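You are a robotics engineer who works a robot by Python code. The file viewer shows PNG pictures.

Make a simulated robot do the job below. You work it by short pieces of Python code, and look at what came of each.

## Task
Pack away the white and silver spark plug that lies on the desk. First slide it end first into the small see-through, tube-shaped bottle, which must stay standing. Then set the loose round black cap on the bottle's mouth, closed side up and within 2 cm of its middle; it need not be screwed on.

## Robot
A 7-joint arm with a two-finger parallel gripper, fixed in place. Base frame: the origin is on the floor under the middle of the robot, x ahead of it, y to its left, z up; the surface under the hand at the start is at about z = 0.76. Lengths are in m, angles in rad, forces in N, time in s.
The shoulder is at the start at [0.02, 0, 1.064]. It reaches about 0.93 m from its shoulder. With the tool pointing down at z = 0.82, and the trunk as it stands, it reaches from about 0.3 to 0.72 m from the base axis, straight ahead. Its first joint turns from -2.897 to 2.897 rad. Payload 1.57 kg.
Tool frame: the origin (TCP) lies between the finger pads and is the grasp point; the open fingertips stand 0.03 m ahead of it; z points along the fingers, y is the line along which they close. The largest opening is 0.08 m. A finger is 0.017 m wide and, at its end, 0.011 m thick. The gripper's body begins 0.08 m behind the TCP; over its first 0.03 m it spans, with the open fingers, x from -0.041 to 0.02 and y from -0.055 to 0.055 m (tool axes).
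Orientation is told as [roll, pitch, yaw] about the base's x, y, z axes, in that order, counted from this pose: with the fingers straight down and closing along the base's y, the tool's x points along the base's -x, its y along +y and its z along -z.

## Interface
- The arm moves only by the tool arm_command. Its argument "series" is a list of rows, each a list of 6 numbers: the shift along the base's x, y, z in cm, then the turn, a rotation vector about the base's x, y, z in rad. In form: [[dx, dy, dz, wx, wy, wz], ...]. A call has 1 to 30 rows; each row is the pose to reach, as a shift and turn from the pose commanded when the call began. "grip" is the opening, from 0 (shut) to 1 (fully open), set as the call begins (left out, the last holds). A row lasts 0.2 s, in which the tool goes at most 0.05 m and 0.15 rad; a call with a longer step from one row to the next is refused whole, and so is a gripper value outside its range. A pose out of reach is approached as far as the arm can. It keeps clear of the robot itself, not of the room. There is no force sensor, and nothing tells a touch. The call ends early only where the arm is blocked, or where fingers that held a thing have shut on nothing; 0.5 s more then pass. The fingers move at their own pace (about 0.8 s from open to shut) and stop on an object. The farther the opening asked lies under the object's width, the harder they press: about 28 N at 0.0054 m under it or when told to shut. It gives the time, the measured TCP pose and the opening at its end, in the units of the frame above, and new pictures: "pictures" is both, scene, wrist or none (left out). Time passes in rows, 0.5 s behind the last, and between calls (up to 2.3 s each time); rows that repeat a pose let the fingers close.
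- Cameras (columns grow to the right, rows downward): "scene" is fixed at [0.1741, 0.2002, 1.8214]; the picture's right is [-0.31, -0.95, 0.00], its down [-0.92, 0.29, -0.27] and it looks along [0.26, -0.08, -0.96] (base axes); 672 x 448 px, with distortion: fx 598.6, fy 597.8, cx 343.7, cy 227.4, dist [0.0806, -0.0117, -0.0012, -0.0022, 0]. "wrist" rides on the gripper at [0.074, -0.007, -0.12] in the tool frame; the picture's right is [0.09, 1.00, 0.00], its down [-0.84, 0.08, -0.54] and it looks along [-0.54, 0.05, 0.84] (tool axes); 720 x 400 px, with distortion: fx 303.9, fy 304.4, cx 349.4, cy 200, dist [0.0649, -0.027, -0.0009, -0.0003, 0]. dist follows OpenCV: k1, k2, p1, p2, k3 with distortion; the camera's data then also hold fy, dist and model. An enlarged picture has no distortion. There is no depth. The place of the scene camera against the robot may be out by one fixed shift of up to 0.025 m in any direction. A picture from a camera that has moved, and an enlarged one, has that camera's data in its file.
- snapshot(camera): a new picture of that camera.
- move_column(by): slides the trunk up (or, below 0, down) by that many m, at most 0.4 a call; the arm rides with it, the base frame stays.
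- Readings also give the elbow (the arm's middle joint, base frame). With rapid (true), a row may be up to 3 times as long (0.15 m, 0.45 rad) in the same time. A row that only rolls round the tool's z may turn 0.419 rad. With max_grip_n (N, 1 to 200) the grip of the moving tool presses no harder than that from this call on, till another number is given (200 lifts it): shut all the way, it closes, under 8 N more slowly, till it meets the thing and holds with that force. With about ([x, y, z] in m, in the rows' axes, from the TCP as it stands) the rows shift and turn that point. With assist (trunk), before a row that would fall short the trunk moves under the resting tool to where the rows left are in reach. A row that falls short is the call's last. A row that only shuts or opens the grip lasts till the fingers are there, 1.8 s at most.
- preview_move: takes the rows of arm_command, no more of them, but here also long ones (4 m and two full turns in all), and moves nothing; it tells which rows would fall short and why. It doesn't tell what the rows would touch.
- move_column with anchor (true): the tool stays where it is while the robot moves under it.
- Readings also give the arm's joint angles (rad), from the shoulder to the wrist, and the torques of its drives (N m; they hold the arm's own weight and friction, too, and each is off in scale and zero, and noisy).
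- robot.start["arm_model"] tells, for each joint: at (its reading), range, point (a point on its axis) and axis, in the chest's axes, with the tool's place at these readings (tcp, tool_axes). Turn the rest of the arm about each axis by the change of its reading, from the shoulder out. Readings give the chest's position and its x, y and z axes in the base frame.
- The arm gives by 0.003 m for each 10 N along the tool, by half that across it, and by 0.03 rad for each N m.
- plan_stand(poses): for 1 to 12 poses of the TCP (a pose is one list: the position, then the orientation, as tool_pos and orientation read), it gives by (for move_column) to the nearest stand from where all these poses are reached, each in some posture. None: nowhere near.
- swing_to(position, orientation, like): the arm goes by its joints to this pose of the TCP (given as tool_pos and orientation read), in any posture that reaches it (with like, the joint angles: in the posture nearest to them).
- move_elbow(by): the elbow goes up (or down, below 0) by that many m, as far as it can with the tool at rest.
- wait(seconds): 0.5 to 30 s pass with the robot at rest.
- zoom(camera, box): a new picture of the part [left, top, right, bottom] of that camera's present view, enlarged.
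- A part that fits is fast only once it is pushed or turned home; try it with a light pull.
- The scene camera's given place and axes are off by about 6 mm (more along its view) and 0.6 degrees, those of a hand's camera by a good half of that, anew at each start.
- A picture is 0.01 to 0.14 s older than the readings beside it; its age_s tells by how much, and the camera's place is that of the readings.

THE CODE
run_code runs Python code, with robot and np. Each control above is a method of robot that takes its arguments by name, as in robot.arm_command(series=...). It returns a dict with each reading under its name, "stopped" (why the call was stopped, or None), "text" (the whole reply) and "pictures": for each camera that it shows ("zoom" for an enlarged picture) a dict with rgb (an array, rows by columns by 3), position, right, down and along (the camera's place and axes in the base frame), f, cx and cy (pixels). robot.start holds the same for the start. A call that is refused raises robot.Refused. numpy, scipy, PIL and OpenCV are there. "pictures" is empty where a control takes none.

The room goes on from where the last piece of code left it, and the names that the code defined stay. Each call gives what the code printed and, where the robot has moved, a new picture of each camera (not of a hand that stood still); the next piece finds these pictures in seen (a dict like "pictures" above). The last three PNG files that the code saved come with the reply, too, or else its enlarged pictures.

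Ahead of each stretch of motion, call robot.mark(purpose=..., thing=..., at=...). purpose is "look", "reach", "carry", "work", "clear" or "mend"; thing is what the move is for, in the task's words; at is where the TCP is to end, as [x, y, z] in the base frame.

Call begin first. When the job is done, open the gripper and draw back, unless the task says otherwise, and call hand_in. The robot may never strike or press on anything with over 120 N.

Request:
begin()

```text
The code runs in /workdir/runs/start0.
clock: 0.0
tool_pos: [0.4809, -0.2227, 1.0768]
orientation: [0.0, 0.0, 0.002]
finger_gap: 0.0801
joint angles: [0.431, 0.422, -0.026, 1.473, 0.01, 1.246, -0.457]
joint torques: [-0.63, -17.05, -0.83, -8.56, 0.1, 0.17, 0.05]
elbow: [0.1822, -0.0744, 1.3794]
trunk travel left (down, up): [-0.244, 0.236]
chest position: [-0.0006, -0.0008, 1.0648]
chest axes: [[1.0, 0.0, 0.0], [0.0, 1.0, 0.0], [0.0, 0.0, 1.0]]
at 0 s; pictures: scene, wrist
```

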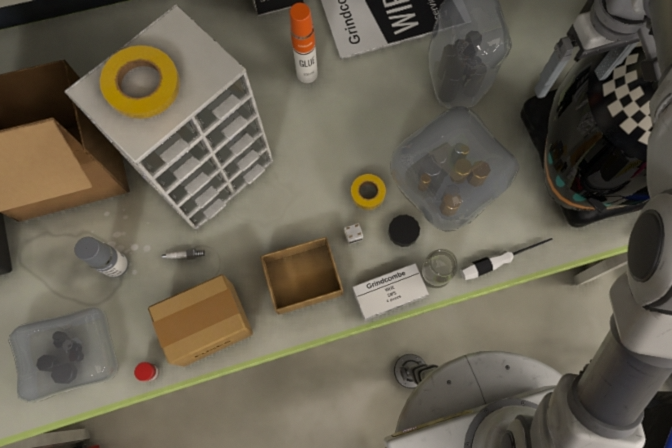

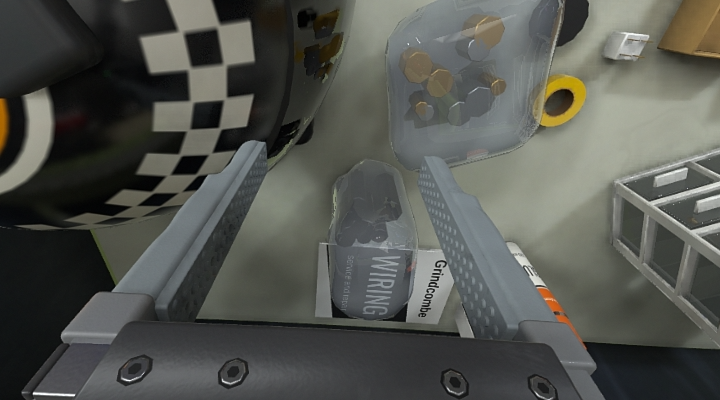

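```python
from PIL import Image
print(robot.start.keys())
print(robot.start['arm_model'])
for k,v in robot.start['pictures'].items():
    print(k,{a:b for a,b in v.items() if a!='rgb'})
z1=robot.zoom(camera='scene',box=[140,220,240,287])
z2=robot.zoom(camera='scene',box=[370,205,490,300])
z3=robot.zoom(camera='scene',box=[0,150,340,400])
for i,z in enumerate([z1,z2,z3]):
    p=z['pictures']['zoom']
    print({a:b for a,b in p.items() if a!='rgb'},p['rgb'].shape)
    Image.fromarray(p['rgb']).save(f'z{i}.png')
```

```text
dict_keys(['stopped', 'text', 'clock', 'tool_pos', 'orientation', 'finger_gap', 'joint angles', 'joint torques', 'elbow', 'trunk travel left (down, up)', 'chest position', 'chest axes', 'pictures', 'arm_model'])
{'at': [0.43127, 0.42254, -0.02548, 1.47358, 0.011, 1.24564, -0.45797], 'range': [[-2.86234, 2.86234], [-1.46608, 2.05949], [-2.56563, 2.56563], [0.03491, 2.56563], [-2.86234, 2.86234], [-2.00713, 2.00713], [-3.00197, 3.00197]], 'point': [[0.02, 0.0, -0.14], [0.02, 0.0, 0.0], [0.0602, -0.0185, 0.0985], [0.1821, -0.0756, 0.3143], [0.2845, -0.1256, 0.312], [0.481, -0.2225, 0.2381], [0.481, -0.2225, 0.1681]], 'axis': [[0.0, 0.0, -1.0], [0.4181, 0.9084, 0.0], [0.3726, -0.1715, 0.912], [0.439, 0.8984, -0.0104], [0.8499, -0.419, -0.3195], [0.4422, 0.8969, 0.0], [0.0, 0.0, -1.0]], 'slides': [False, False, False, False, False, False, False], 'tcp': [0.481, -0.2225, 0.0131], 'tool_axes': [[-1.0, 0.0, 0.0], [0.0, 1.0, 0.0], [0.0, 0.0, -1.0]]}
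scene {'position': array([0.1741, 0.2002, 1.8214]), 'right': array([-0.3062, -0.952 ,  0.    ]), 'down': array([-0.9165,  0.2948, -0.2703]), 'along': array([ 0.2573, -0.0828, -0.9628]), 'f': 598.6, 'cx': 343.7, 'cy': 227.4, 'fy': 597.8, 'dist': array([ 0.0806, -0.0117, -0.0012, -0.0022,  0.    ]), 'model': 'radial', 'age_s': 0.087}
wrist {'position': array([ 0.4074, -0.2287,  1.1967]), 'right': array([-0.0902,  0.996 , -0.0013]), 'down': array([0.8372, 0.0765, 0.5415]), 'along': array([ 0.5394,  0.0478, -0.8407]), 'f': 303.9, 'cx': 349.4, 'cy': 200.0, 'fy': 304.4, 'dist': array([ 0.0649, -0.027 , -0.0009, -0.0003,  0.    ]), 'model': 'radial', 'age_s': 0.104}
{'position': array([0.1741, 0.2002, 1.8214]), 'right': array([-0.3062, -0.952 ,  0.    ]), 'down': array([-0.9165,  0.2948, -0.2703]), 'along': array([ 0.2573, -0.0828, -0.9628]), 'f': 4012.0, 'cx': 1356.9, 'cy': 49.3, 'age_s': 0.087} (448, 672, 3)
{'position': array([0.1741, 0.2002, 1.8214]), 'right': array([-0.3062, -0.952 ,  0.    ]), 'down': array([-0.9165,  0.2948, -0.2703]), 'along': array([ 0.2573, -0.0828, -0.9628]), 'f': 2820.3, 'cx': -69.6, 'cy': 105.5, 'age_s': 0.087} (448, 672, 3)
{'position': array([0.1741, 0.2002, 1.8214]), 'right': array([-0.3062, -0.952 ,  0.    ]), 'down': array([-0.9165,  0.2948, -0.2703]), 'along': array([ 0.2573, -0.0828, -0.9628]), 'f': 1075.9, 'cx': 610.8, 'cy': 138.9, 'age_s': 0.087} (448, 672, 3)
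at 0 s; pictures: z0.png, z1.png, z2.png
```

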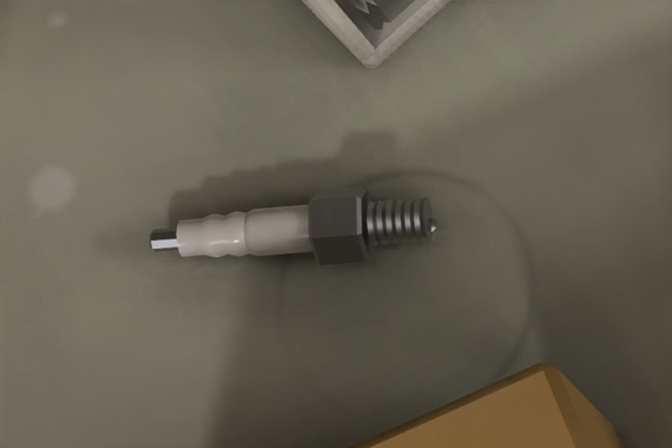

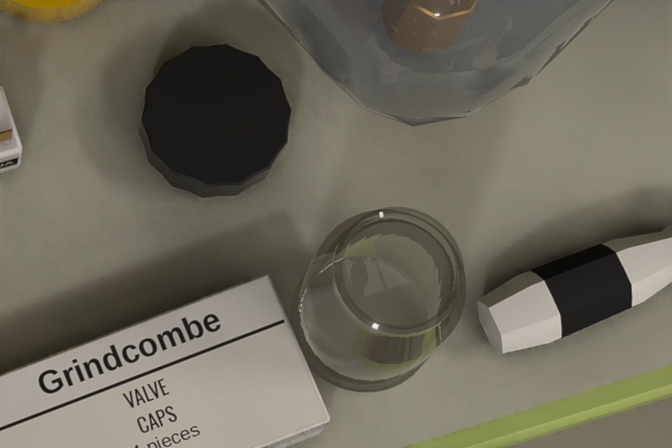

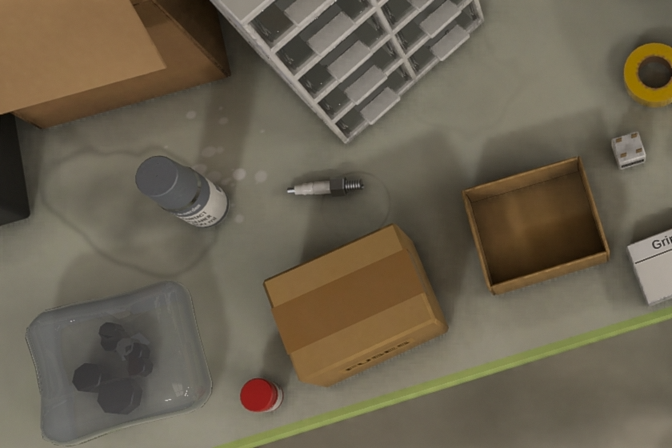

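```python
import cv2
from scipy.spatial.transform import Rotation as Rot
def ray(p,u,v):
    fy=p.get('fy',p['f'])
    if 'dist' in p and p['dist'] is not None:
        K=np.array([[p['f'],0,p['cx']],[0,fy,p['cy']],[0,0,1.]])
        x,y=cv2.undistortPoints(np.array([[[u,v]]],float),K,np.array(p['dist'],float))[0,0]
    else:
        x=(u-p['cx'])/p['f'];y=(v-p['cy'])/fy
    d=np.array(p['right'])*x+np.array(p['down'])*y+np.array(p['along'])
    return np.array(p['position']),d/np.linalg.norm(d)
def onz(p,u,v,z):
    o,d=ray(p,u,v); return o+d*(z-o[2])/d[2]
def proj(p,P):
    P=np.atleast_2d(P)-np.array(p['position'])
    c=np.stack([P@np.array(p['right']),P@np.array(p['down']),P@np.array(p['along'])],1)
    fy=p.get('fy',p['f'])
    K=np.array([[p['f'],0,p['cx']],[0,fy,p['cy']],[0,0,1.]])
    dist=np.array(p['dist'],float) if 'dist' in p else np.zeros(5)
    return cv2.projectPoints(c,np.zeros(3),np.zeros(3),K,dist)[0][:,0]
def tri(rs):
    A=np.zeros((3,3));b=np.zeros(3)
    for o,d in rs:
        M=np.eye(3)-np.outer(d,d);A+=M;b+=M@o
    x=np.linalg.solve(A,b)
    return x,[np.linalg.norm(np.cross(x-o,d)) for o,d in rs]
np.set_printoptions(precision=4,suppress=True)
Z1,Z2,Z3=[z['pictures']['zoom'] for z in (z1,z2,z3)]
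S0=robot.start['pictures']['scene'];W0=robot.start['pictures']['wrist']
for n,uv in dict(term=(151,240),cer0=(178,238),cer1=(246,233),hex0=(311,229),hex1=(365,225),thr=(430,219),tip=(437,225)).items():
    print(n,onz(Z1,*uv,0.769))
print('cap',onz(Z2,216,114,0.78), onz(Z2,142,114,0.78)-onz(Z2,291,114,0.78))
for z in (0.82,0.84,0.86): print('mouth',onz(Z2,396,272,z))
print('base',onz(Z2,365,322,0.76))
zs=[robot.zoom(camera='wrist',box=[520,0,680,130]),robot.zoom(camera='scene',box=[320,165,440,260]),robot.zoom(camera='scene',box=[405,240,480,295])]
ZS=[z['pictures']['zoom'] for z in zs]
for i,p in enumerate(ZS): Image.fromarray(p['rgb']).save(f'z{i}.png')
```

```text
term [0.5039 0.4347 0.769 ]
cer0 [0.5022 0.4276 0.769 ]
cer1 [0.498  0.4099 0.769 ]
hex0 [0.4937 0.393  0.769 ]
hex1 [0.4903 0.3789 0.769 ]
thr [0.4866 0.3618 0.769 ]
tip [0.4844 0.3604 0.769 ]
cap [0.4157 0.0075 0.78  ] [0.0175 0.0544 0.    ]
mouth [ 0.3303 -0.0275  0.82  ]
mouth [ 0.3272 -0.023   0.84  ]
mouth [ 0.324  -0.0184  0.86  ]
base [ 0.3249 -0.023   0.76  ]
at 0 s; pictures: z0.png, z1.png, z2.png
```

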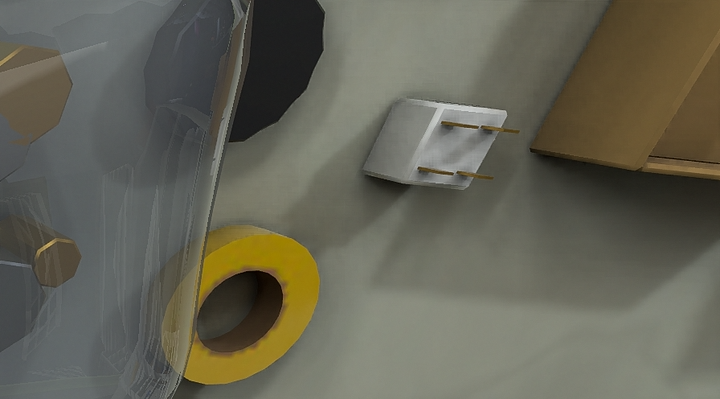

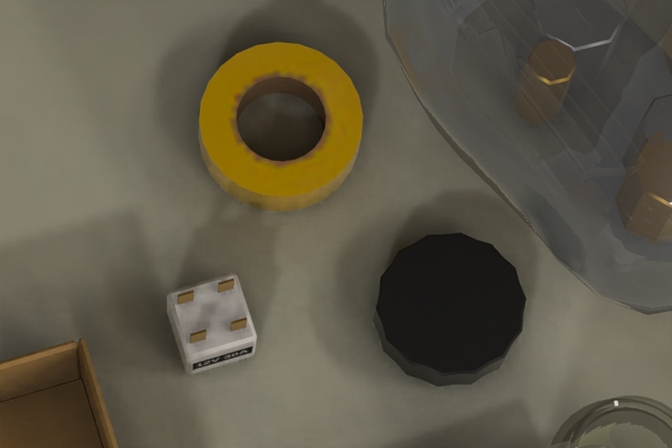

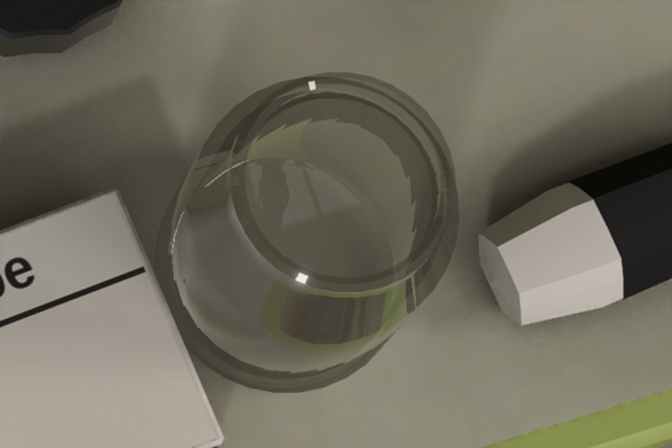

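```python
zs=[robot.zoom(camera='scene',box=[500,0,672,130]),robot.zoom(camera='scene',box=[60,215,160,290]),robot.zoom(camera='scene',box=[40,0,330,240])]
ZT=[z['pictures']['zoom'] for z in zs]
for i,p in enumerate(ZT): Image.fromarray(p['rgb']).save(f'z{i}.png')
# cross-check scene vs wrist
print('tape top centre',tri([ray(ZS[0],240,310),ray(ZS[1],281,119)]))
print('box corner bottom',onz(ZS[0],531,151,0.76),onz(ZS[1],82,376,0.76))
for a,b in [((519,131),(199,334)),((476,126),(239,323)),((493,178),(185,295)),((449,173),(226,284))]:
    print(tri([ray(ZS[0],*a),ray(ZS[1],*b)]))
print('cab corner',onz(Z1,371,68,0.76))
```

```text
tape top centre (array([0.4974, 0.0478, 0.7951]), [np.float64(0.0036795498928128855), np.float64(0.003679549892812843)])
box corner bottom [0.4277 0.1609 0.76  ] [0.4362 0.1496 0.76  ]
(array([0.4221, 0.1057, 0.8138]), [np.float64(0.0028087874198664798), np.float64(0.002808787419866345)])
(array([0.4219, 0.0902, 0.8128]), [np.float64(0.0027278377757051974), np.float64(0.002727837775705157)])
(array([0.4379, 0.106 , 0.8134]), [np.float64(0.002923098405198324), np.float64(0.0029230984051982077)])
(array([0.4378, 0.0901, 0.812 ]), [np.float64(0.002824088611407374), np.float64(0.0028240886114075285)])
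cab corner [0.5355 0.3681 0.76  ]
at 0 s; pictures: z0.png, z1.png, z2.png
```

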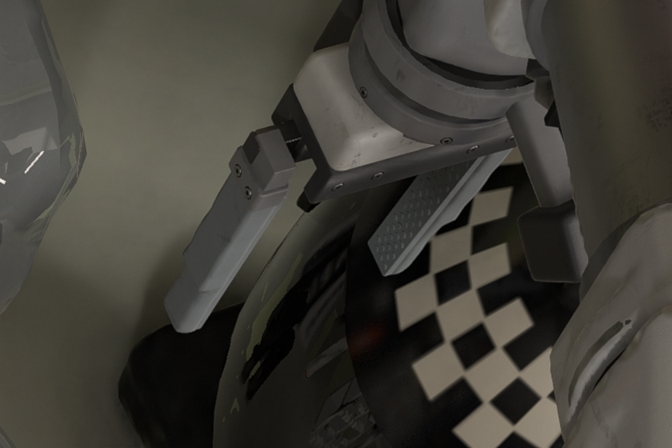

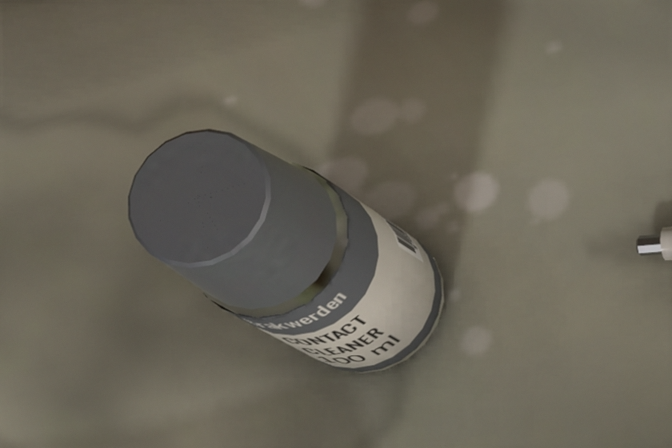

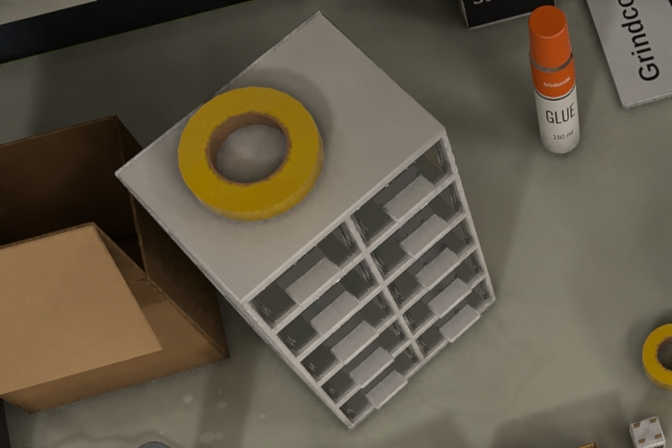

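```python
def height(p,b,t,z0=0.76):
    B=onz(p,*b,z0); x,e=tri([(B,np.array([0,0,1.])),ray(p,*t)]); return B,x[2],e[0]
print('cab',height(ZT[2],(351,429),(245,303)))
print('cab2',height(ZT[2],(495,300),(444,128)))
print('can',height(ZT[1],(366,298),(198,196)))
print('glue',height(ZT[2],(561,136),(548,22)))
print('bottle',height(ZS[2],(283,268),(339,185)))
for uv in [(116,174),(320,11)]: print(onz(ZT[2],*uv,0.98))
for uv in [(264,281),(394,224),(432,318),(297,377)]: print('carton top .84',onz(Z3,*uv,0.84))
print('carton',height(Z3,(447,332),(432,318)),height(Z3,(323,387),(297,377)))
t=np.array(robot.start['tool_pos'])
for dx in(-.0085,.0085):
  for dy in (0.04,0.051,-0.04,-0.051):
    print(dx,dy,proj(ZT[0],t+[dx,dy,-0.03]),proj(W0,t+[dx,dy,-0.03]))
zs=[robot.zoom(camera='wrist',box=[590,130,720,230]),robot.zoom(camera='wrist',box=[300,220,480,340]),robot.zoom(camera='scene',box=[300,0,480,90])]
ZU=[z['pictures']['zoom'] for z in zs]
for i,p in enumerate(ZU): Image.fromarray(p['rgb']).save(f'z{i}.png')
```

```text
cab (array([0.5359, 0.3682, 0.76  ]), np.float64(1.0836553469148034), np.float64(0.0015664970142042769))
cab2 (array([0.6226, 0.1974, 0.76  ]), np.float64(1.0910708482906208), np.float64(0.00038694329268561587))
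can (array([0.5157, 0.518 , 0.76  ]), np.float64(0.8855328849478495), np.float64(0.00048505015521180716))
glue (array([0.7791, 0.0803, 0.76  ]), np.float64(0.9555715847720516), np.float64(0.00011117533417679654))
bottle (array([ 0.3257, -0.0231,  0.76  ]), np.float64(0.8432167727188234), np.float64(0.0005190112044589601))
[0.7326 0.465  0.98  ]
[0.8328 0.268  0.98  ]
carton top .84 [0.405  0.4587 0.84  ]
carton top .84 [0.4199 0.3322 0.84  ]
carton top .84 [0.3256 0.3214 0.84  ]
carton top .84 [0.3121 0.4498 0.84  ]
carton (array([0.3204, 0.3209, 0.76  ]), np.float64(0.8620995244205761), np.float64(0.001441598838588802)) (array([0.3065, 0.4485, 0.76  ]), np.float64(0.8532240575454044), np.float64(0.002136349939249072))
-0.0085 0.04 [[174.3832 347.8419]] [[424.5027 156.4397]]
-0.0085 0.051 [[149.5485 355.2923]] [[444.8842 158.0561]]
-0.0085 -0.04 [[353.4183 294.1319]] [[273.5652 143.578 ]]
-0.0085 -0.051 [[377.8204 286.8113]] [[251.9856 141.6136]]
0.0085 0.04 [[158.3722 312.265 ]] [[417.6689 184.044 ]]
0.0085 0.051 [[133.6471 319.6396]] [[436.9345 185.5426]]
0.0085 -0.04 [[336.6248 259.0989]] [[275.0481 172.5604]]
0.0085 -0.051 [[360.9213 251.8521]] [[254.6984 170.867 ]]
at 0 s; pictures: z0.png, z1.png, z2.png
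```

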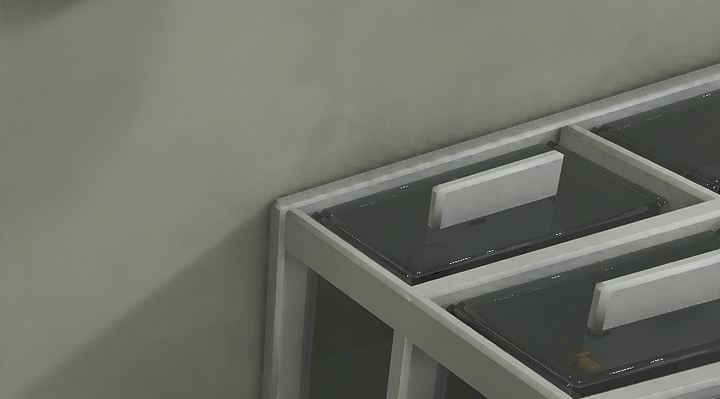

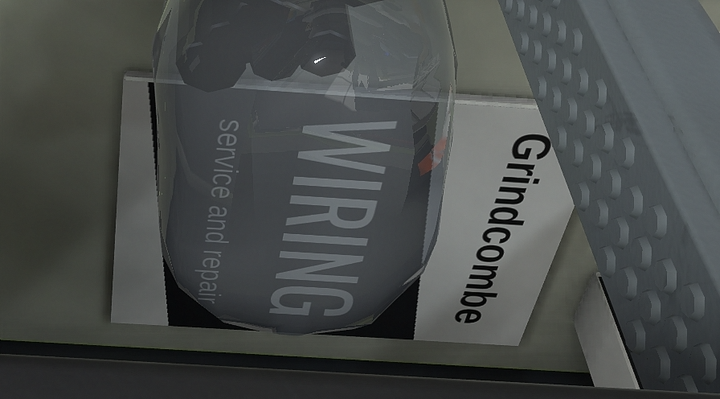

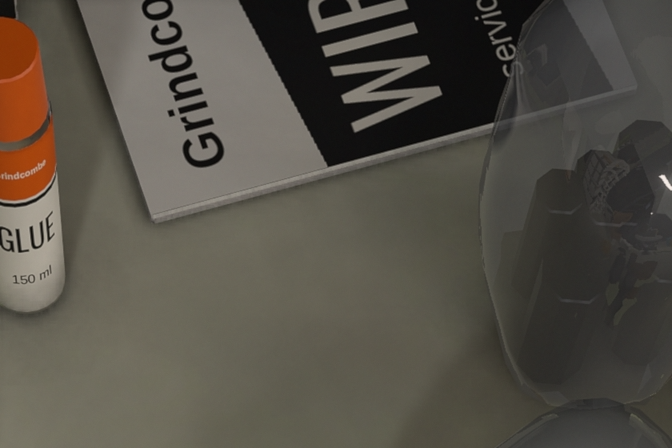

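```python
R0=Rot.from_matrix(np.diag([-1.,1,-1]))
def Rtool(r): return Rot.from_euler('xyz',r['orientation'])*R0
def ori(R): return (R*R0.inv()).as_euler('xyz')
def RT(yaw,lean):
    # lean>0: fingers point toward the camera side
    return Rot.from_euler('z',np.radians(yaw))*Rot.from_euler('y',np.radians(lean))*R0
cmd={'p':np.array(robot.start['tool_pos'],float),'R':Rtool(robot.start)}
def row(p,R): return [*((np.array(p)-cmd['p'])*100).tolist(),*(R*cmd['R'].inv()).as_rotvec().tolist()]
print(RT(76,12).as_matrix())
G=np.array([0.495,0.437,0.794])
base=[row([0.42,-0.01,1.05],RT(76,12)),row([0.44,0.36,1.05],RT(76,12)),row([0.495,0.44,1.0],RT(76,12)),row(G,RT(76,12)),row(G+[0,0,.2],RT(76,12))]
print(robot.preview_move(series=base)['text'])
for yaws in ([30,-20,-90],[30,-20,-60],[120,170,180],[120,170,200],[120,170,230]):
    R=RT(yaws[-1],30)
    P=np.array([0.32,-0.01,0.857])-R.apply([0,0,0.023])
    rows=base+[row([0.40,0.33,1.0],RT(yaws[0],15)),row([0.36,0.15,1.0],RT(yaws[1],20)),row(P+[0,0,0.08],R),row(P,R)]
    try: print(yaws,robot.preview_move(series=rows)['text'])
    except Exception as e: print(yaws,e)
```

```text
[[-0.2366 -0.9703 -0.0503]
 [-0.9491  0.2419 -0.2017]
 [ 0.2079  0.     -0.9781]]
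every row is in reach
[30, -20, -90] every row is in reach
[30, -20, -60] every row is in reach
[120, 170, 180] would fall short: row 8, 9 (row 8: joint 4 at its end (1 is at the shoulder); short by 0.094 m and 0.175 rad; the last pose is in reach with the trunk moved by -0.2 m; with assist the robot looks for a place from which the rows are in reach)
[120, 170, 200] would fall short: row 8, 9 (row 8: joint 4 at its end (1 is at the shoulder); short by 0.03 m and 0.977 rad; the last pose is in reach with the trunk moved by -0.2 m; with assist the robot looks for a place from which the rows are in reach)
[120, 170, 230] would fall short: row 8, 9 (row 8: joint 4 at its end (1 is at the shoulder); short by 0.003 m and 0.087 rad; the last pose is in reach with the trunk moved by -0.1 m; with assist the robot looks for a place from which the rows are in reach)
at 0 s; pictures: scene, wrist
```

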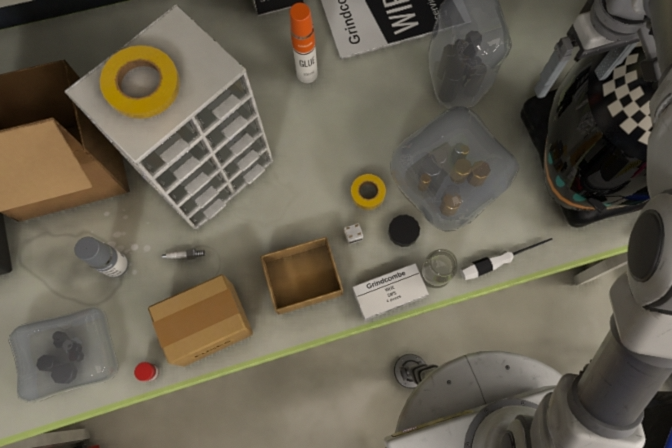

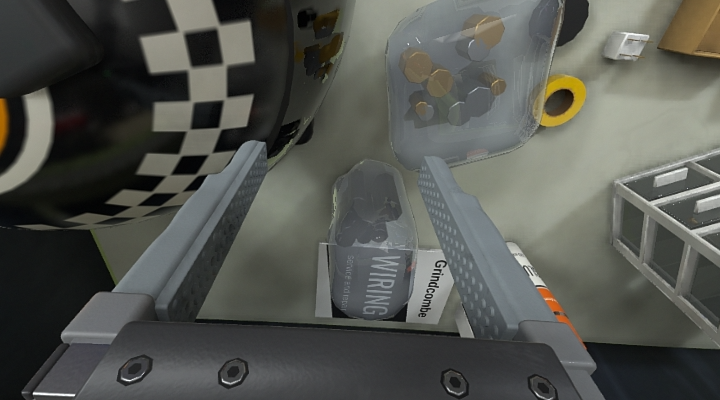

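```python
for yaws,lean in (([30,-20,-90],-60),([30,-20,-90],-70),([30,-20,-70],-65),([30,-20,-55],-65),([30,-20,-45],-78),([30,-20,-60],-78),([30,0,-30],-70),([30,-40,-120],-65)):
    R=RT(yaws[-1],lean)
    P=np.array([0.32,-0.01,0.857])-R.apply([0,0,0.023])
    rows=base+[row([0.42,0.33,1.0],RT(yaws[0],-10)),row([0.38,0.15,1.0],RT(yaws[1],-40)),row(P+[0,0,0.08],R),row(P,R)]
    try: print(yaws,lean,robot.preview_move(series=rows)['text'], 'wrist',P-R.apply([0,0,.225]),'cam',P+R.apply([.074,-.007,-.12]))
    except Exception as e: print(yaws,e)
zs=[robot.zoom(camera='scene',box=[340,200,672,448]),robot.zoom(camera='scene',box=[250,220,460,340])]
ZV=[z['pictures']['zoom'] for z in zs]
for i,p in enumerate(ZV): Image.fromarray(p['rgb']).save(f'z{i}.png')
print(onz(S0,300,345,0.76),onz(S0,600,255,0.76))
```

```text
[30, -20, -90] -60 every row is in reach wrist [0.32   0.2048 0.981 ] cam [0.313  0.1508 0.8644]
[30, -20, -90] -70 every row is in reach wrist [0.32   0.223  0.9418] cam [0.313  0.1497 0.8364]
[30, -20, -70] -65 every row is in reach wrist [0.2431 0.2012 0.9618] cam [0.2584 0.1388 0.8504]
[30, -20, -55] -65 would fall short: row 8, 9 (row 8: joint 4 at its end (1 is at the shoulder); short by 0.067 m and 0.279 rad; another posture of the arm reaches the last pose; with assist the robot looks for a place from which the rows are in reach) wrist [0.1911 0.1741 0.9618] cam [0.222  0.1178 0.8504]
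[30, -20, -45] -78 would fall short: row 8, 9 (row 8: joint 4 at its end (1 is at the shoulder); short by 0.113 m and 0.524 rad; the last pose is in reach with the trunk moved by 0.05 m; with assist the robot looks for a place from which the rows are in reach) wrist [0.1485 0.1615 0.9086] cam [0.2053 0.0948 0.8143]
[30, -20, -60] -78 every row is in reach wrist [0.1987 0.2001 0.9086] cam [0.2363 0.121  0.8143]
[30, 0, -30] -70 would fall short: row 8, 9 (row 8: joint 4 at its end (1 is at the shoulder); short by 0.16 m and 0.663 rad; no clear posture reaches the last pose from here; it does with the tool turned by [-0.157, 0.087, -0.489] rad about the base axes; with assist the robot looks for a place from which the rows are in reach) wrist [0.1182 0.1065 0.9418] cam [0.1782 0.0638 0.8364]
[30, -40, -120] -65 every row is in reach wrist [0.4324 0.1847 0.9618] cam [0.3944 0.1328 0.8504]
[0.2784 0.2464 0.76  ] [ 0.2673 -0.3139  0.76  ]
at 0 s; pictures: scene, wrist, z0.png, z1.png
```

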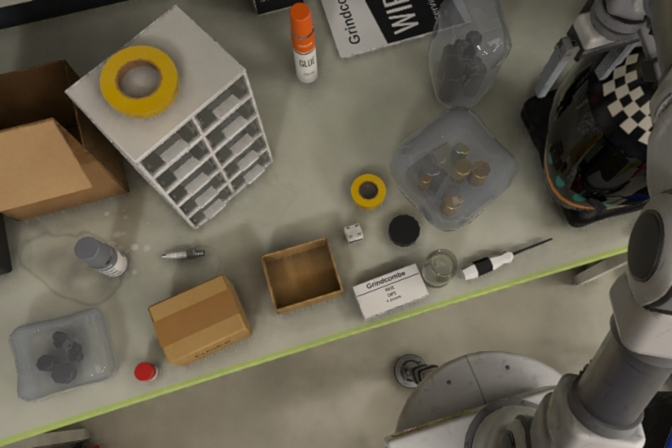

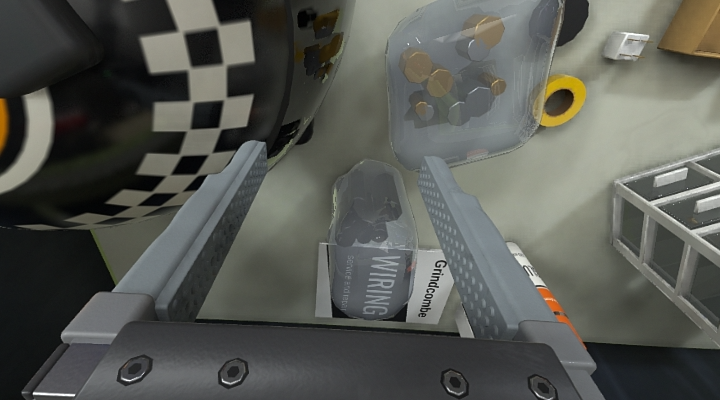

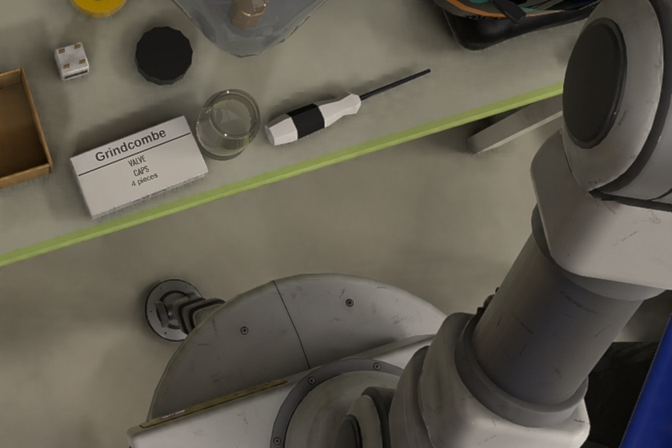

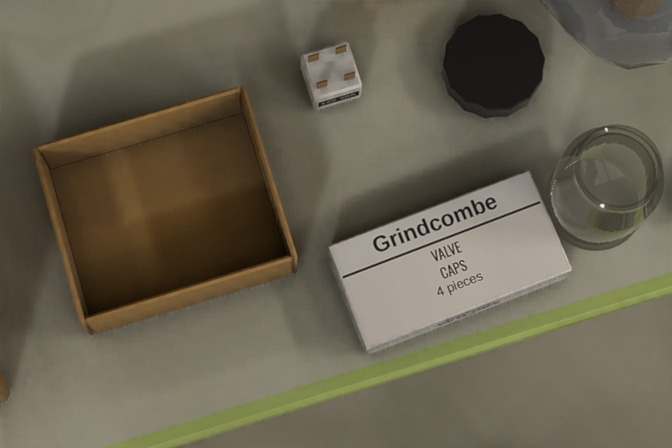

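```python
from scipy.interpolate import PchipInterpolator
log=[]
def send(poses,**kw):
    rows=[row(p,R) for p,R in poses]
    r=robot.arm_command(series=rows,**kw)
    cmd['p']=np.array(poses[-1][0],float);cmd['R']=poses[-1][1]
    log.append(r)
    print(r['text'])
    print('err',np.array(r['tool_pos'])-cmd['p'],(Rtool(r)*cmd['R'].inv()).as_rotvec())
    return r
def path(wps,vmax=0.04,wmax=0.13,nmin=3,ease=True):
    # wps: [x,y,z,yaw,lean] ; smooth path through them
    W=np.array(wps,float)
    d=[max(np.linalg.norm(b[:3]-a[:3])/vmax,np.radians(np.linalg.norm(b[3:]-a[3:]))/wmax,1e-3) for a,b in zip(W[:-1],W[1:])]
    t=np.r_[0,np.cumsum(d)];f=PchipInterpolator(t,W)
    tt=np.linspace(0,t[-1],600);X=f(tt);D=np.diff(X,axis=0)
    s=np.r_[0,np.cumsum(np.maximum(np.linalg.norm(D[:,:3],axis=1)/vmax,np.radians(np.linalg.norm(D[:,3:],axis=1))/wmax))]
    n=max(nmin,int(np.ceil(s[-1]+(1 if ease else 0))))
    w=np.ones(n)
    if ease: w[0]=w[-1]=0.5
    u=np.cumsum(w)/w.sum()*s[-1]
    X=f(np.interp(u,s,tt))
    return [(x[:3],RT(x[3],x[4])) for x in X]
cur=[*cmd['p'],0.1,0]
robot.mark(purpose='reach',thing='spark plug',at=G.tolist())
nxt=[0.425,0.0,1.06,76,12]
r1=send(path([cur,nxt]),grip=0.42,pictures='both');cur=nxt
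```

```text
clock: 3.0
tool_pos: [0.425, 0.0013, 1.061]
orientation: [-0.004, 0.211, 1.327]
finger_gap: 0.0342
joint angles: [0.138, 0.199, 0.286, 1.869, -0.274, 1.175, -1.063]
joint torques: [-0.71, -11.94, -0.14, -8.58, 0.08, 0.43, 0.03]
elbow: [0.1249, -0.0041, 1.4064]
joints allow a turn about the tool's z of: [4.189, -1.92]
trunk travel left (down, up): [-0.244, 0.236]
chest position: [-0.0006, -0.0008, 1.0648]
chest axes: [[1.0, 0.0, 0.0], [0.0, 1.0, 0.0], [0.0, 0.0, 1.0]]
err [0.     0.0013 0.001 ] [-0.0025 -0.0034  0.0014]
at 3 s; pictures: scene, wrist
```

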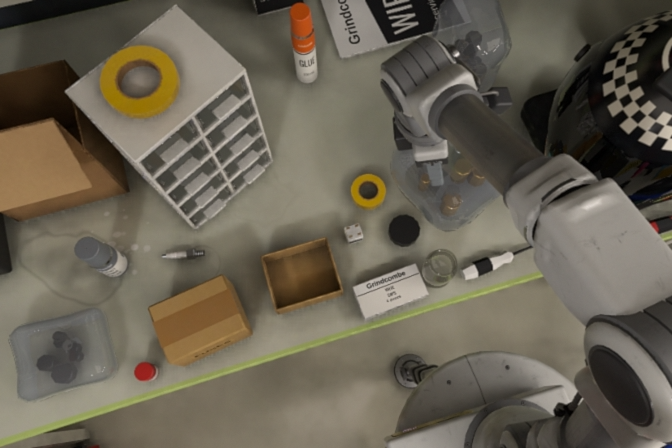

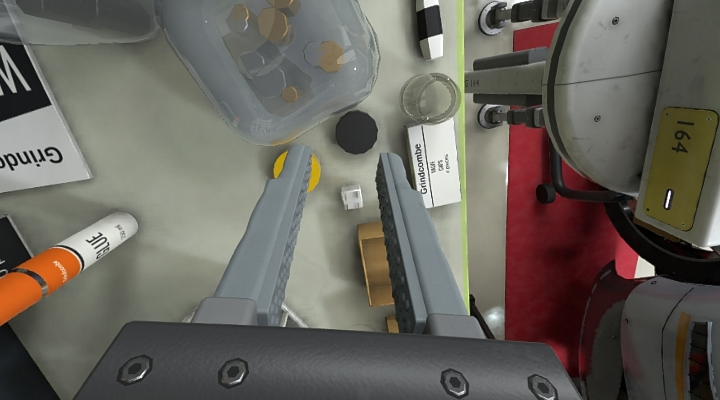

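```python
def Z(cam,box,name=None):
    p=robot.zoom(camera=cam,box=box)['pictures']['zoom']
    if name: Image.fromarray(p['rgb']).save(name)
    return p
W1=seen['wrist'];S1=seen['scene']
A1=Z('wrist',[325,62,505,162],'z0.png')
A2=Z('wrist',[320,115,500,215],'z1.png')
A3=Z('scene',[350,25,560,185],'z2.png')
A4=Z('wrist',[372,63,492,130]);A5=Z('wrist',[296,98,416,165]);A6=Z('wrist',[0,120,160,240]);A7=Z('wrist',[270,130,420,213]);A8=Z('scene',[385,135,475,195])
```

```text
at 3 s; pictures: z0.png, z1.png, z2.png
```

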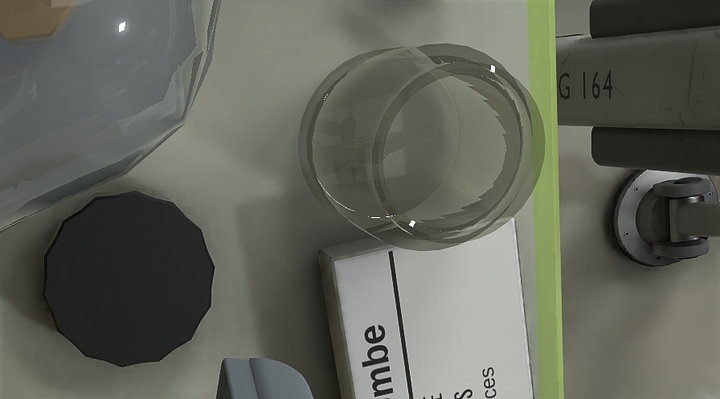

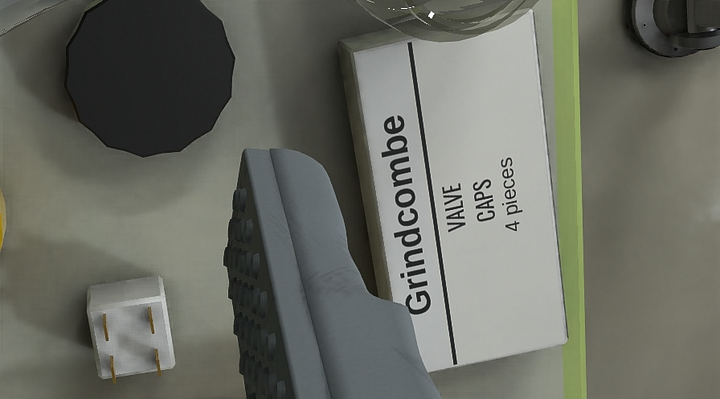

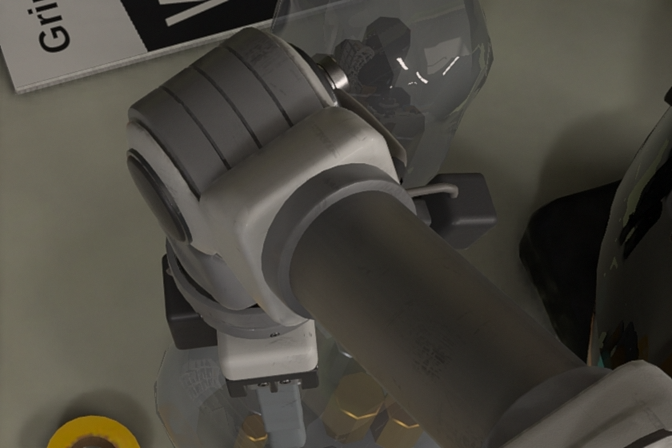

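```python
def save(p,name): Image.fromarray(p['rgb']).save(name)
save(A4,'y0.png');save(A6,'y1.png');save(A8,'y2.png')
```

```text
at 3 s; pictures: y0.png, y1.png, y2.png
```

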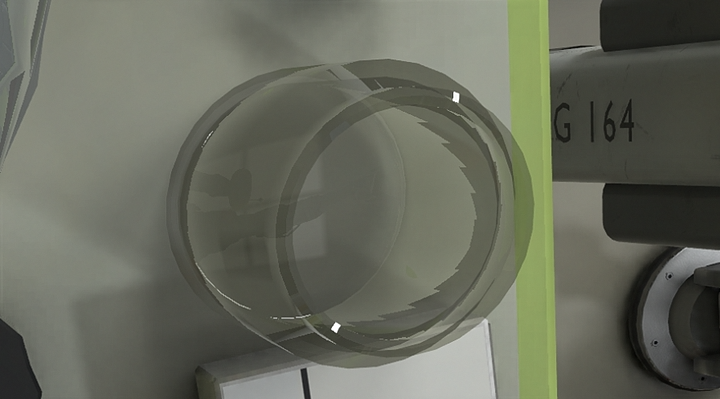

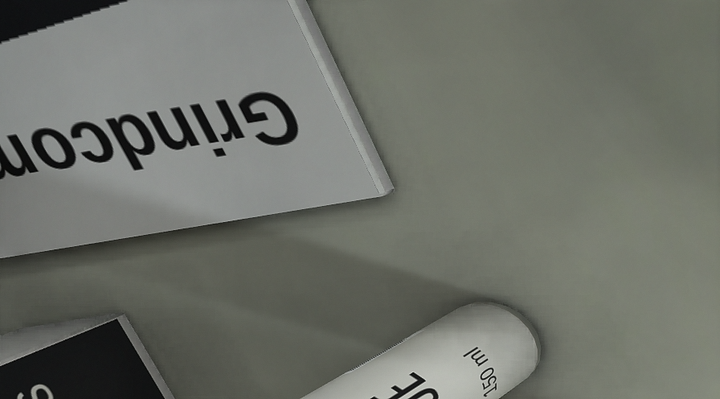

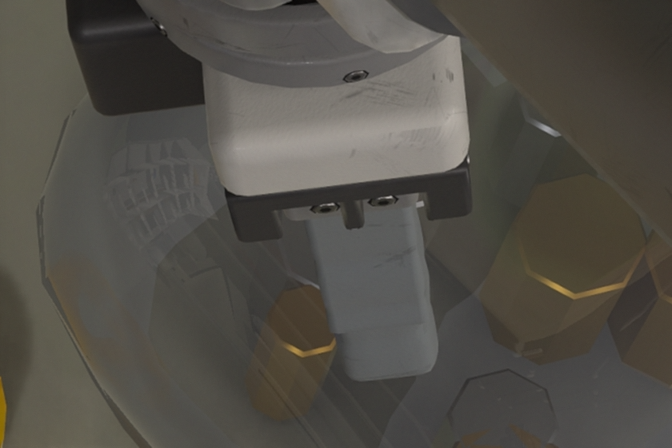

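```python
from scipy.optimize import least_squares
SC=np.array(S0['position'])
def isscene(p): return np.linalg.norm(np.array(p['position'])-SC)<1e-3
def corr(p,c):
    q={k:v for k,v in p.items()}
    M=np.stack([p['right'],p['down'],p['along']],1)
    e=c[:6] if isscene(p) else c[6:12]
    q['position']=np.array(p['position'])+M@e[:3]
    M2=M@Rot.from_rotvec(e[3:]).as_matrix()
    q['right'],q['down'],q['along']=M2.T
    return q
def T(r,v): return np.array(r['tool_pos'])+Rtool(r).apply(v)
pts={
'book':[(ZU[2],154,219),(A6,386,194)],
'vb1':[(Z2,267,277),(A2,354,54)],
'vl1':[(Z2,284,321),(A1,391,251)],
'vl2':[(ZV[1],343,277),(A2,455,363)],
'vb2':[(ZV[1],366,349),(A2,565,343)],
'p1':[(ZS[0],519,131),(ZS[1],199,332),(A2,159,371)],
'p2':[(ZS[0],476,126),(ZS[1],239,321),(A2,153,329)],
'p3':[(ZS[0],493,178),(ZS[1],185,293),(A2,115,379)],
'p4':[(ZS[0],449,173),(ZS[1],226,282),(A2,108,336)],
'cap':[(Z2,216,114),(A1,129,279)],
'cab2':[(ZU[0],275,201),(ZT[2],495,300)],
}
known=[(ZT[0],T(robot.start,[.0085,-.04,.03]),384,276),(ZT[0],T(robot.start,[.0085,.04,.03]),200,329),(ZT[0],T(robot.start,[-.0085,-.04,.03]),368,243),
 (A2,T(r1,[.0085,.0171,.03]),244,149)]
def BA(verbose=True):
    names=list(pts)
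    x0=np.r_[np.zeros(12),np.concatenate([tri([ray(*o) for o in pts[n]])[0] for n in names])]
    def res(x):
        c=x[:12];out=[c[:3]/0.014,c[3:6]/0.008,c[6:9]/0.003,c[9:12]/0.005]
        for i,n in enumerate(names):
            P=x[12+3*i:15+3*i]
            for p,u,v in pts[n]: out.append((proj(corr(p,c),P)[0]-[u,v])/np.hypot(1.5,p['f']*(0.0002 if isscene(p) else 0.0015)))
        for p,P,u,v in known: out.append((proj(corr(p,c),P)[0]-[u,v])/np.hypot(2,p['f']*0.0008/np.linalg.norm(P-p['position'])))
        return np.concatenate(out)
    s=least_squares(res,x0,x_scale=0.01,loss='soft_l1')
    c=s.x[:12];X={n:s.x[12+3*i:15+3*i] for i,n in enumerate(names)}
    if verbose:
        print('c',c,'cost',s.cost)
        for n in names: print(n,X[n],[np.round(proj(corr(p,c),X[n])[0]-[u,v],1).tolist() for p,u,v in pts[n]])
        print([np.round(proj(corr(p,c),P)[0]-[u,v],1).tolist() for p,P,u,v in known])
    return c,X
C,X=BA()
zd=X['cab2'][2]
for n,uv in dict(term=(151,240),tip=(437,222)).items(): print(n,onz(corr(Z1,C),*uv,zd+0.009))
print('cab',onz(corr(Z1,C),371,68,zd),'can',height(corr(ZT[1],C),(366,298),(198,196),zd))
print('mouth',tri([ray(corr(ZS[2],C),339,185),ray(corr(A4,C),396,219)]),'base',tri([ray(corr(ZS[2],C),283,268),ray(corr(A4,C),296,199)]))
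```

```text
c [-0.0056  0.0074  0.0048 -0.002  -0.0024 -0.0098  0.0011 -0.0007  0.0043
  0.0001  0.0039  0.0049] cost 4.698401497154364
book [0.7755 0.0238 0.7739] [[0.1, -0.2], [0.3, 0.1]]
vb1 [0.3434 0.0222 0.787 ] [[-0.4, -0.2], [0.5, -0.6]]
vl1 [0.3254 0.0216 0.7879] [[0.3, 0.1], [-0.4, 0.6]]
vl2 [0.318  0.1363 0.7883] [[0.4, 0.3], [-0.6, 0.6]]
vb2 [0.2779 0.1361 0.7861] [[0.4, 0.2], [-0.5, 0.5]]
p1 [0.4218 0.1156 0.8031] [[-0.3, 0.3], [-0.1, -0.3], [1.5, 0.1]]
p2 [0.4217 0.1001 0.8018] [[0.1, 0.5], [-0.3, -0.2], [0.9, -1.0]]
p3 [0.4377 0.116  0.8026] [[0.1, -0.1], [-0.0, -0.0], [-0.1, -0.1]]
p4 [0.4377 0.1001 0.8009] [[0.6, 0.1], [-0.3, 0.1], [-0.5, -1.7]]
cap [0.41   0.0183 0.7791] [[0.6, 0.4], [-1.0, 1.0]]
cab2 [0.6124 0.2092 0.7638] [[0.1, -0.4], [-0.1, -0.4]]
[[-1.2, 0.9], [2.1, 0.5], [-1.9, -1.4], [-1.1, -1.0]]
term [0.4922 0.4428 0.7728]
tip [0.4744 0.369  0.7728]
cab [0.5241 0.3773 0.7638] can (array([0.5031, 0.5255, 0.7638]), np.float64(0.8883641981342796), np.float64(0.0005790661716853535))
mouth (array([ 0.321 , -0.0115,  0.8471]), [np.float64(0.00042004853523452056), np.float64(0.0004200485352345612)]) base (array([ 0.3197, -0.0116,  0.7668]), [np.float64(0.0004256940820095195), np.float64(0.00042569408200955486)])
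at 3 s; pictures: none, as the robot has not moved
```

```python
robot.mark(purpose='reach',thing='spark plug',at=[0.490,0.433,0.796])
nxt=[0.478,0.432,0.91,76.4,12]
r2=send(path([cur,[0.435,0.33,1.04,76.4,12],nxt],vmax=0.042),pictures='both');cur=nxt
W2=r2['pictures']['wrist']
u,v=proj(corr(W2,C),[0.483,0.406,0.772])[0];print(u,v)
B1=Z('wrist',[int(u-108),int(v-60),int(u+108),int(v+60)],'z0.png')
B2=Z('scene',[20,130,260,310],'z1.png')
```

```text
clock: 6.1
tool_pos: [0.4777, 0.4306, 0.9095]
orientation: [0.0, 0.213, 1.325]
finger_gap: 0.0342
joint angles: [-0.656, 1.112, 0.368, 0.792, -0.426, 1.478, -0.384]
joint torques: [-0.64, -25.19, 1.09, -7.8, -0.06, 0.37, 0.16]
elbow: [0.2797, 0.2161, 1.1946]
joints allow a turn about the tool's z of: [3.665, -2.793]
trunk travel left (down, up): [-0.244, 0.236]
chest position: [-0.0006, -0.0008, 1.0648]
chest axes: [[1.0, 0.0, 0.0], [0.0, 1.0, 0.0], [0.0, 0.0, 1.0]]
err [-0.0003 -0.0014 -0.0005] [-0.0035  0.0009 -0.0084]
333.24714610587387 112.30892662525619
at 6 s; pictures: scene, wrist, z0.png, z1.png
```

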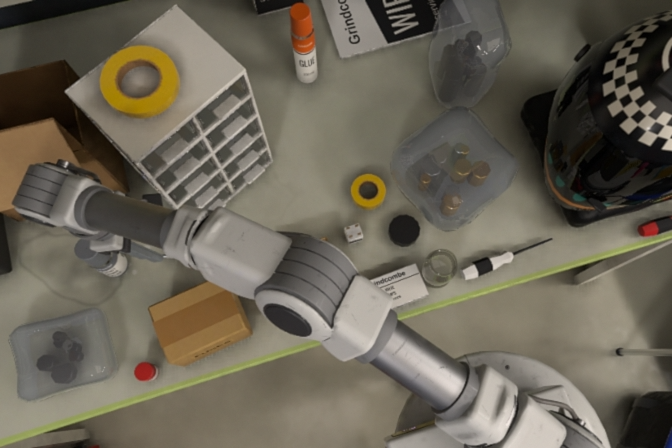

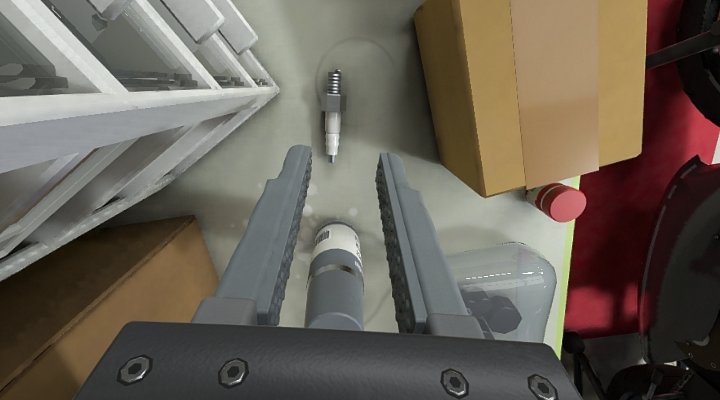

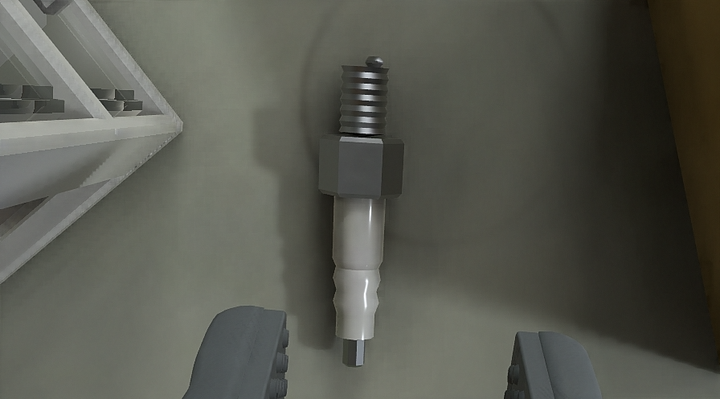

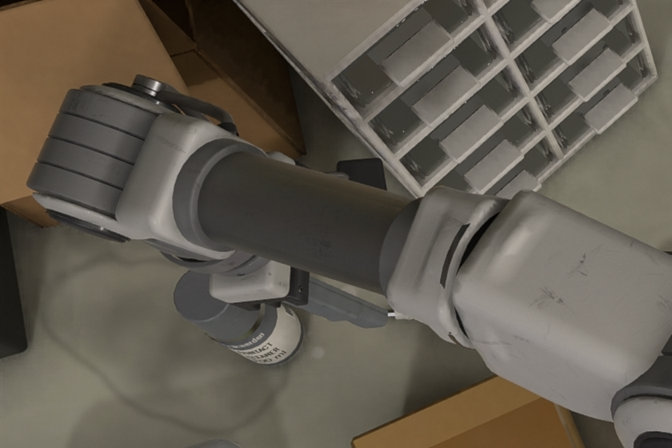

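```python
B3=Z('wrist',[258,60,378,127],'z0.png')
B4=Z('wrist',[282,112,402,179],'z1.png')
B5=Z('wrist',[225,210,450,335],'z2.png')
B6=Z('wrist',[470,120,670,232])
```

```text
at 6 s; pictures: z0.png, z1.png, z2.png
```

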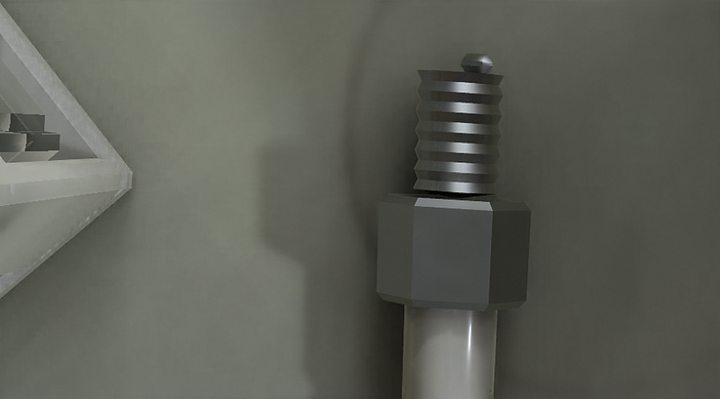

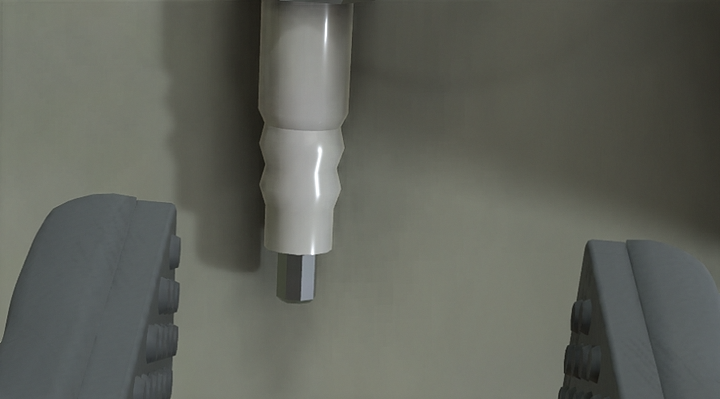

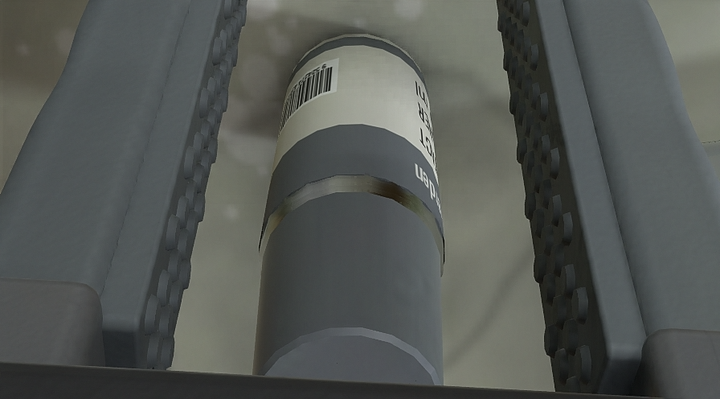

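```python
pts.update({'cab1':[(Z1,371,68),(B3,132,180)],'ball':[(Z1,432,226),(B3,477,63)],'term':[(Z1,152,240),(B4,295,294)],
'h1':[(Z1,356,196),(B3,414,206)],'h2':[(Z1,359,234),(B3,493,210)],'h3':[(Z1,312,200),(B3,411,301)],'h4':[(Z1,314,237),(B3,488,304)]})
known=[(ZT[0],T(robot.start,[.0085,-.041,.03]),384,276),(ZT[0],T(robot.start,[.0085,.041,.03]),200,329),(ZT[0],T(robot.start,[-.0085,-.041,.03]),368,243),
 (B4,T(r2,[.0085,.018,.03]),587,239),(B4,T(r2,[.0085,-.018,.03]),175,202)]
C,X=BA()
print(onz(corr(B5,C),350,328,0.887),onz(corr(B5,C),355,33,0.762))
print(np.linalg.norm(onz(corr(B3,C),377,250,0.771)-onz(corr(B3,C),529,256,0.771)),np.linalg.norm(onz(corr(B4,C),260,60,0.771)-onz(corr(B4,C),352,64,0.771)),np.linalg.norm(onz(corr(B4,C),260,183,0.771)-onz(corr(B4,C),341,188,0.771)))
for uv in [(305,115),(302,145),(300,186),(298,243)]: print(onz(corr(B4,C),*uv,0.771))
```

```text
c [-0.0099  0.0128 -0.0037  0.0009 -0.0005 -0.0123  0.0027 -0.0012  0.0035
 -0.0029  0.0021 -0.0001] cost 6.354121754721433
book [0.7777 0.0263 0.7729] [[0.1, -0.4], [0.5, 0.1]]
vb1 [0.342  0.0234 0.7822] [[-0.3, -0.1], [0.3, -0.4]]
vl1 [0.3239 0.0227 0.783 ] [[0.5, 0.2], [-0.6, 0.8]]
vl2 [0.3159 0.1388 0.7838] [[0.6, 0.4], [-0.8, 0.8]]
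vb2 [0.2754 0.1385 0.7814] [[0.7, 0.4], [-0.8, 0.9]]
p1 [0.4211 0.1182 0.7991] [[-0.4, -0.0], [-0.1, -0.4], [1.3, 0.3]]
p2 [0.421  0.1025 0.7979] [[0.0, 0.1], [-0.3, -0.3], [0.9, -0.7]]
p3 [0.4371 0.1187 0.7987] [[0.0, -0.3], [-0.1, -0.1], [-0.1, -0.0]]
p4 [0.4371 0.1026 0.7971] [[0.5, -0.2], [-0.4, -0.1], [-0.4, -1.4]]
cap [0.4095 0.0196 0.7745] [[0.5, 0.4], [-0.9, 0.9]]
cab2 [0.6132 0.2132 0.7598] [[0.0, -0.1], [-0.0, -0.1]]
cab1 [0.5246 0.383  0.7578] [[0.3, -0.7], [1.2, 0.6]]
ball [0.4732 0.3758 0.7681] [[0.6, -0.7], [1.1, 1.1]]
term [0.4918 0.4488 0.767 ] [[1.0, -0.1], [0.2, 2.0]]
h1 [0.4846 0.3922 0.7766] [[0.1, -0.1], [0.2, 0.2]]
h2 [0.4743 0.3942 0.7758] [[-0.6, 0.5], [-0.8, -1.1]]
h3 [0.4874 0.4042 0.775 ] [[-0.5, 0.4], [-0.6, -1.0]]
h4 [0.477  0.406  0.7758] [[-1.1, 0.7], [-1.1, -2.1]]
[[-0.8, 1.0], [0.1, 0.7], [-1.3, -0.9], [4.3, -1.4], [-0.6, -0.3]]
[0.4969 0.5138 0.887 ] [0.4976 0.509  0.762 ]
0.021034701647084406 0.013116589330798789 0.011833061067225011
[0.4854 0.4219 0.771 ]
[0.4866 0.426  0.771 ]
[0.4879 0.4319 0.771 ]
[0.4896 0.4401 0.771 ]
at 6 s; pictures: none, as the robot has not moved
```

```python
Rg=RT(76.4,12)
Cc=np.array([0.4878,0.4318,0.767])
G=Cc-Rg.apply([0,0,0.0252]);print(G)
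robot.mark(purpose='reach',thing='spark plug',at=G.tolist())
nxt=[G[0],G[1],G[2]+0.022,76.4,12]
r3=send(path([cur,[G[0]-0.002,G[1]-0.001,0.85,76.4,12],nxt],vmax=0.022),pictures='both');cur=nxt
W3=r3['pictures']['wrist']
u,v=proj(corr(W3,C),[0.483,0.412,0.767])[0];print(u,v)
D1=Z('wrist',[int(u-160),int(v-90),int(u+160),int(v+88)],'z0.png')
u,v=proj(corr(W3,C),[0.493,0.386,0.767])[0]
D2=Z('wrist',[int(u-81),int(v-45),int(u+81),int(v+45)],'z1.png')
D3=Z('wrist',[275,105,419,185],'z2.png')
```

```text
[0.489  0.4369 0.7916]
clock: 7.8
tool_pos: [0.4885, 0.4388, 0.8126]
orientation: [-0.001, 0.211, 1.325]
finger_gap: 0.0342
joint angles: [-0.681, 1.3, 0.34, 0.686, -0.442, 1.386, -0.393]
joint torques: [-0.8, -25.33, 0.93, -7.51, -0.01, 0.38, 0.05]
elbow: [0.2892, 0.2344, 1.1279]
joints allow a turn about the tool's z of: [3.665, -2.618]
trunk travel left (down, up): [-0.244, 0.236]
chest position: [-0.0006, -0.0008, 1.0648]
chest axes: [[1.0, 0.0, 0.0], [0.0, 1.0, 0.0], [0.0, 0.0, 1.0]]
err [-0.0005  0.0019 -0.001 ] [-0.0017 -0.0006 -0.0082]
347.9373647441539 117.60355122289656
at 8 s; pictures: scene, wrist, z0.png, z1.png, z2.png
```

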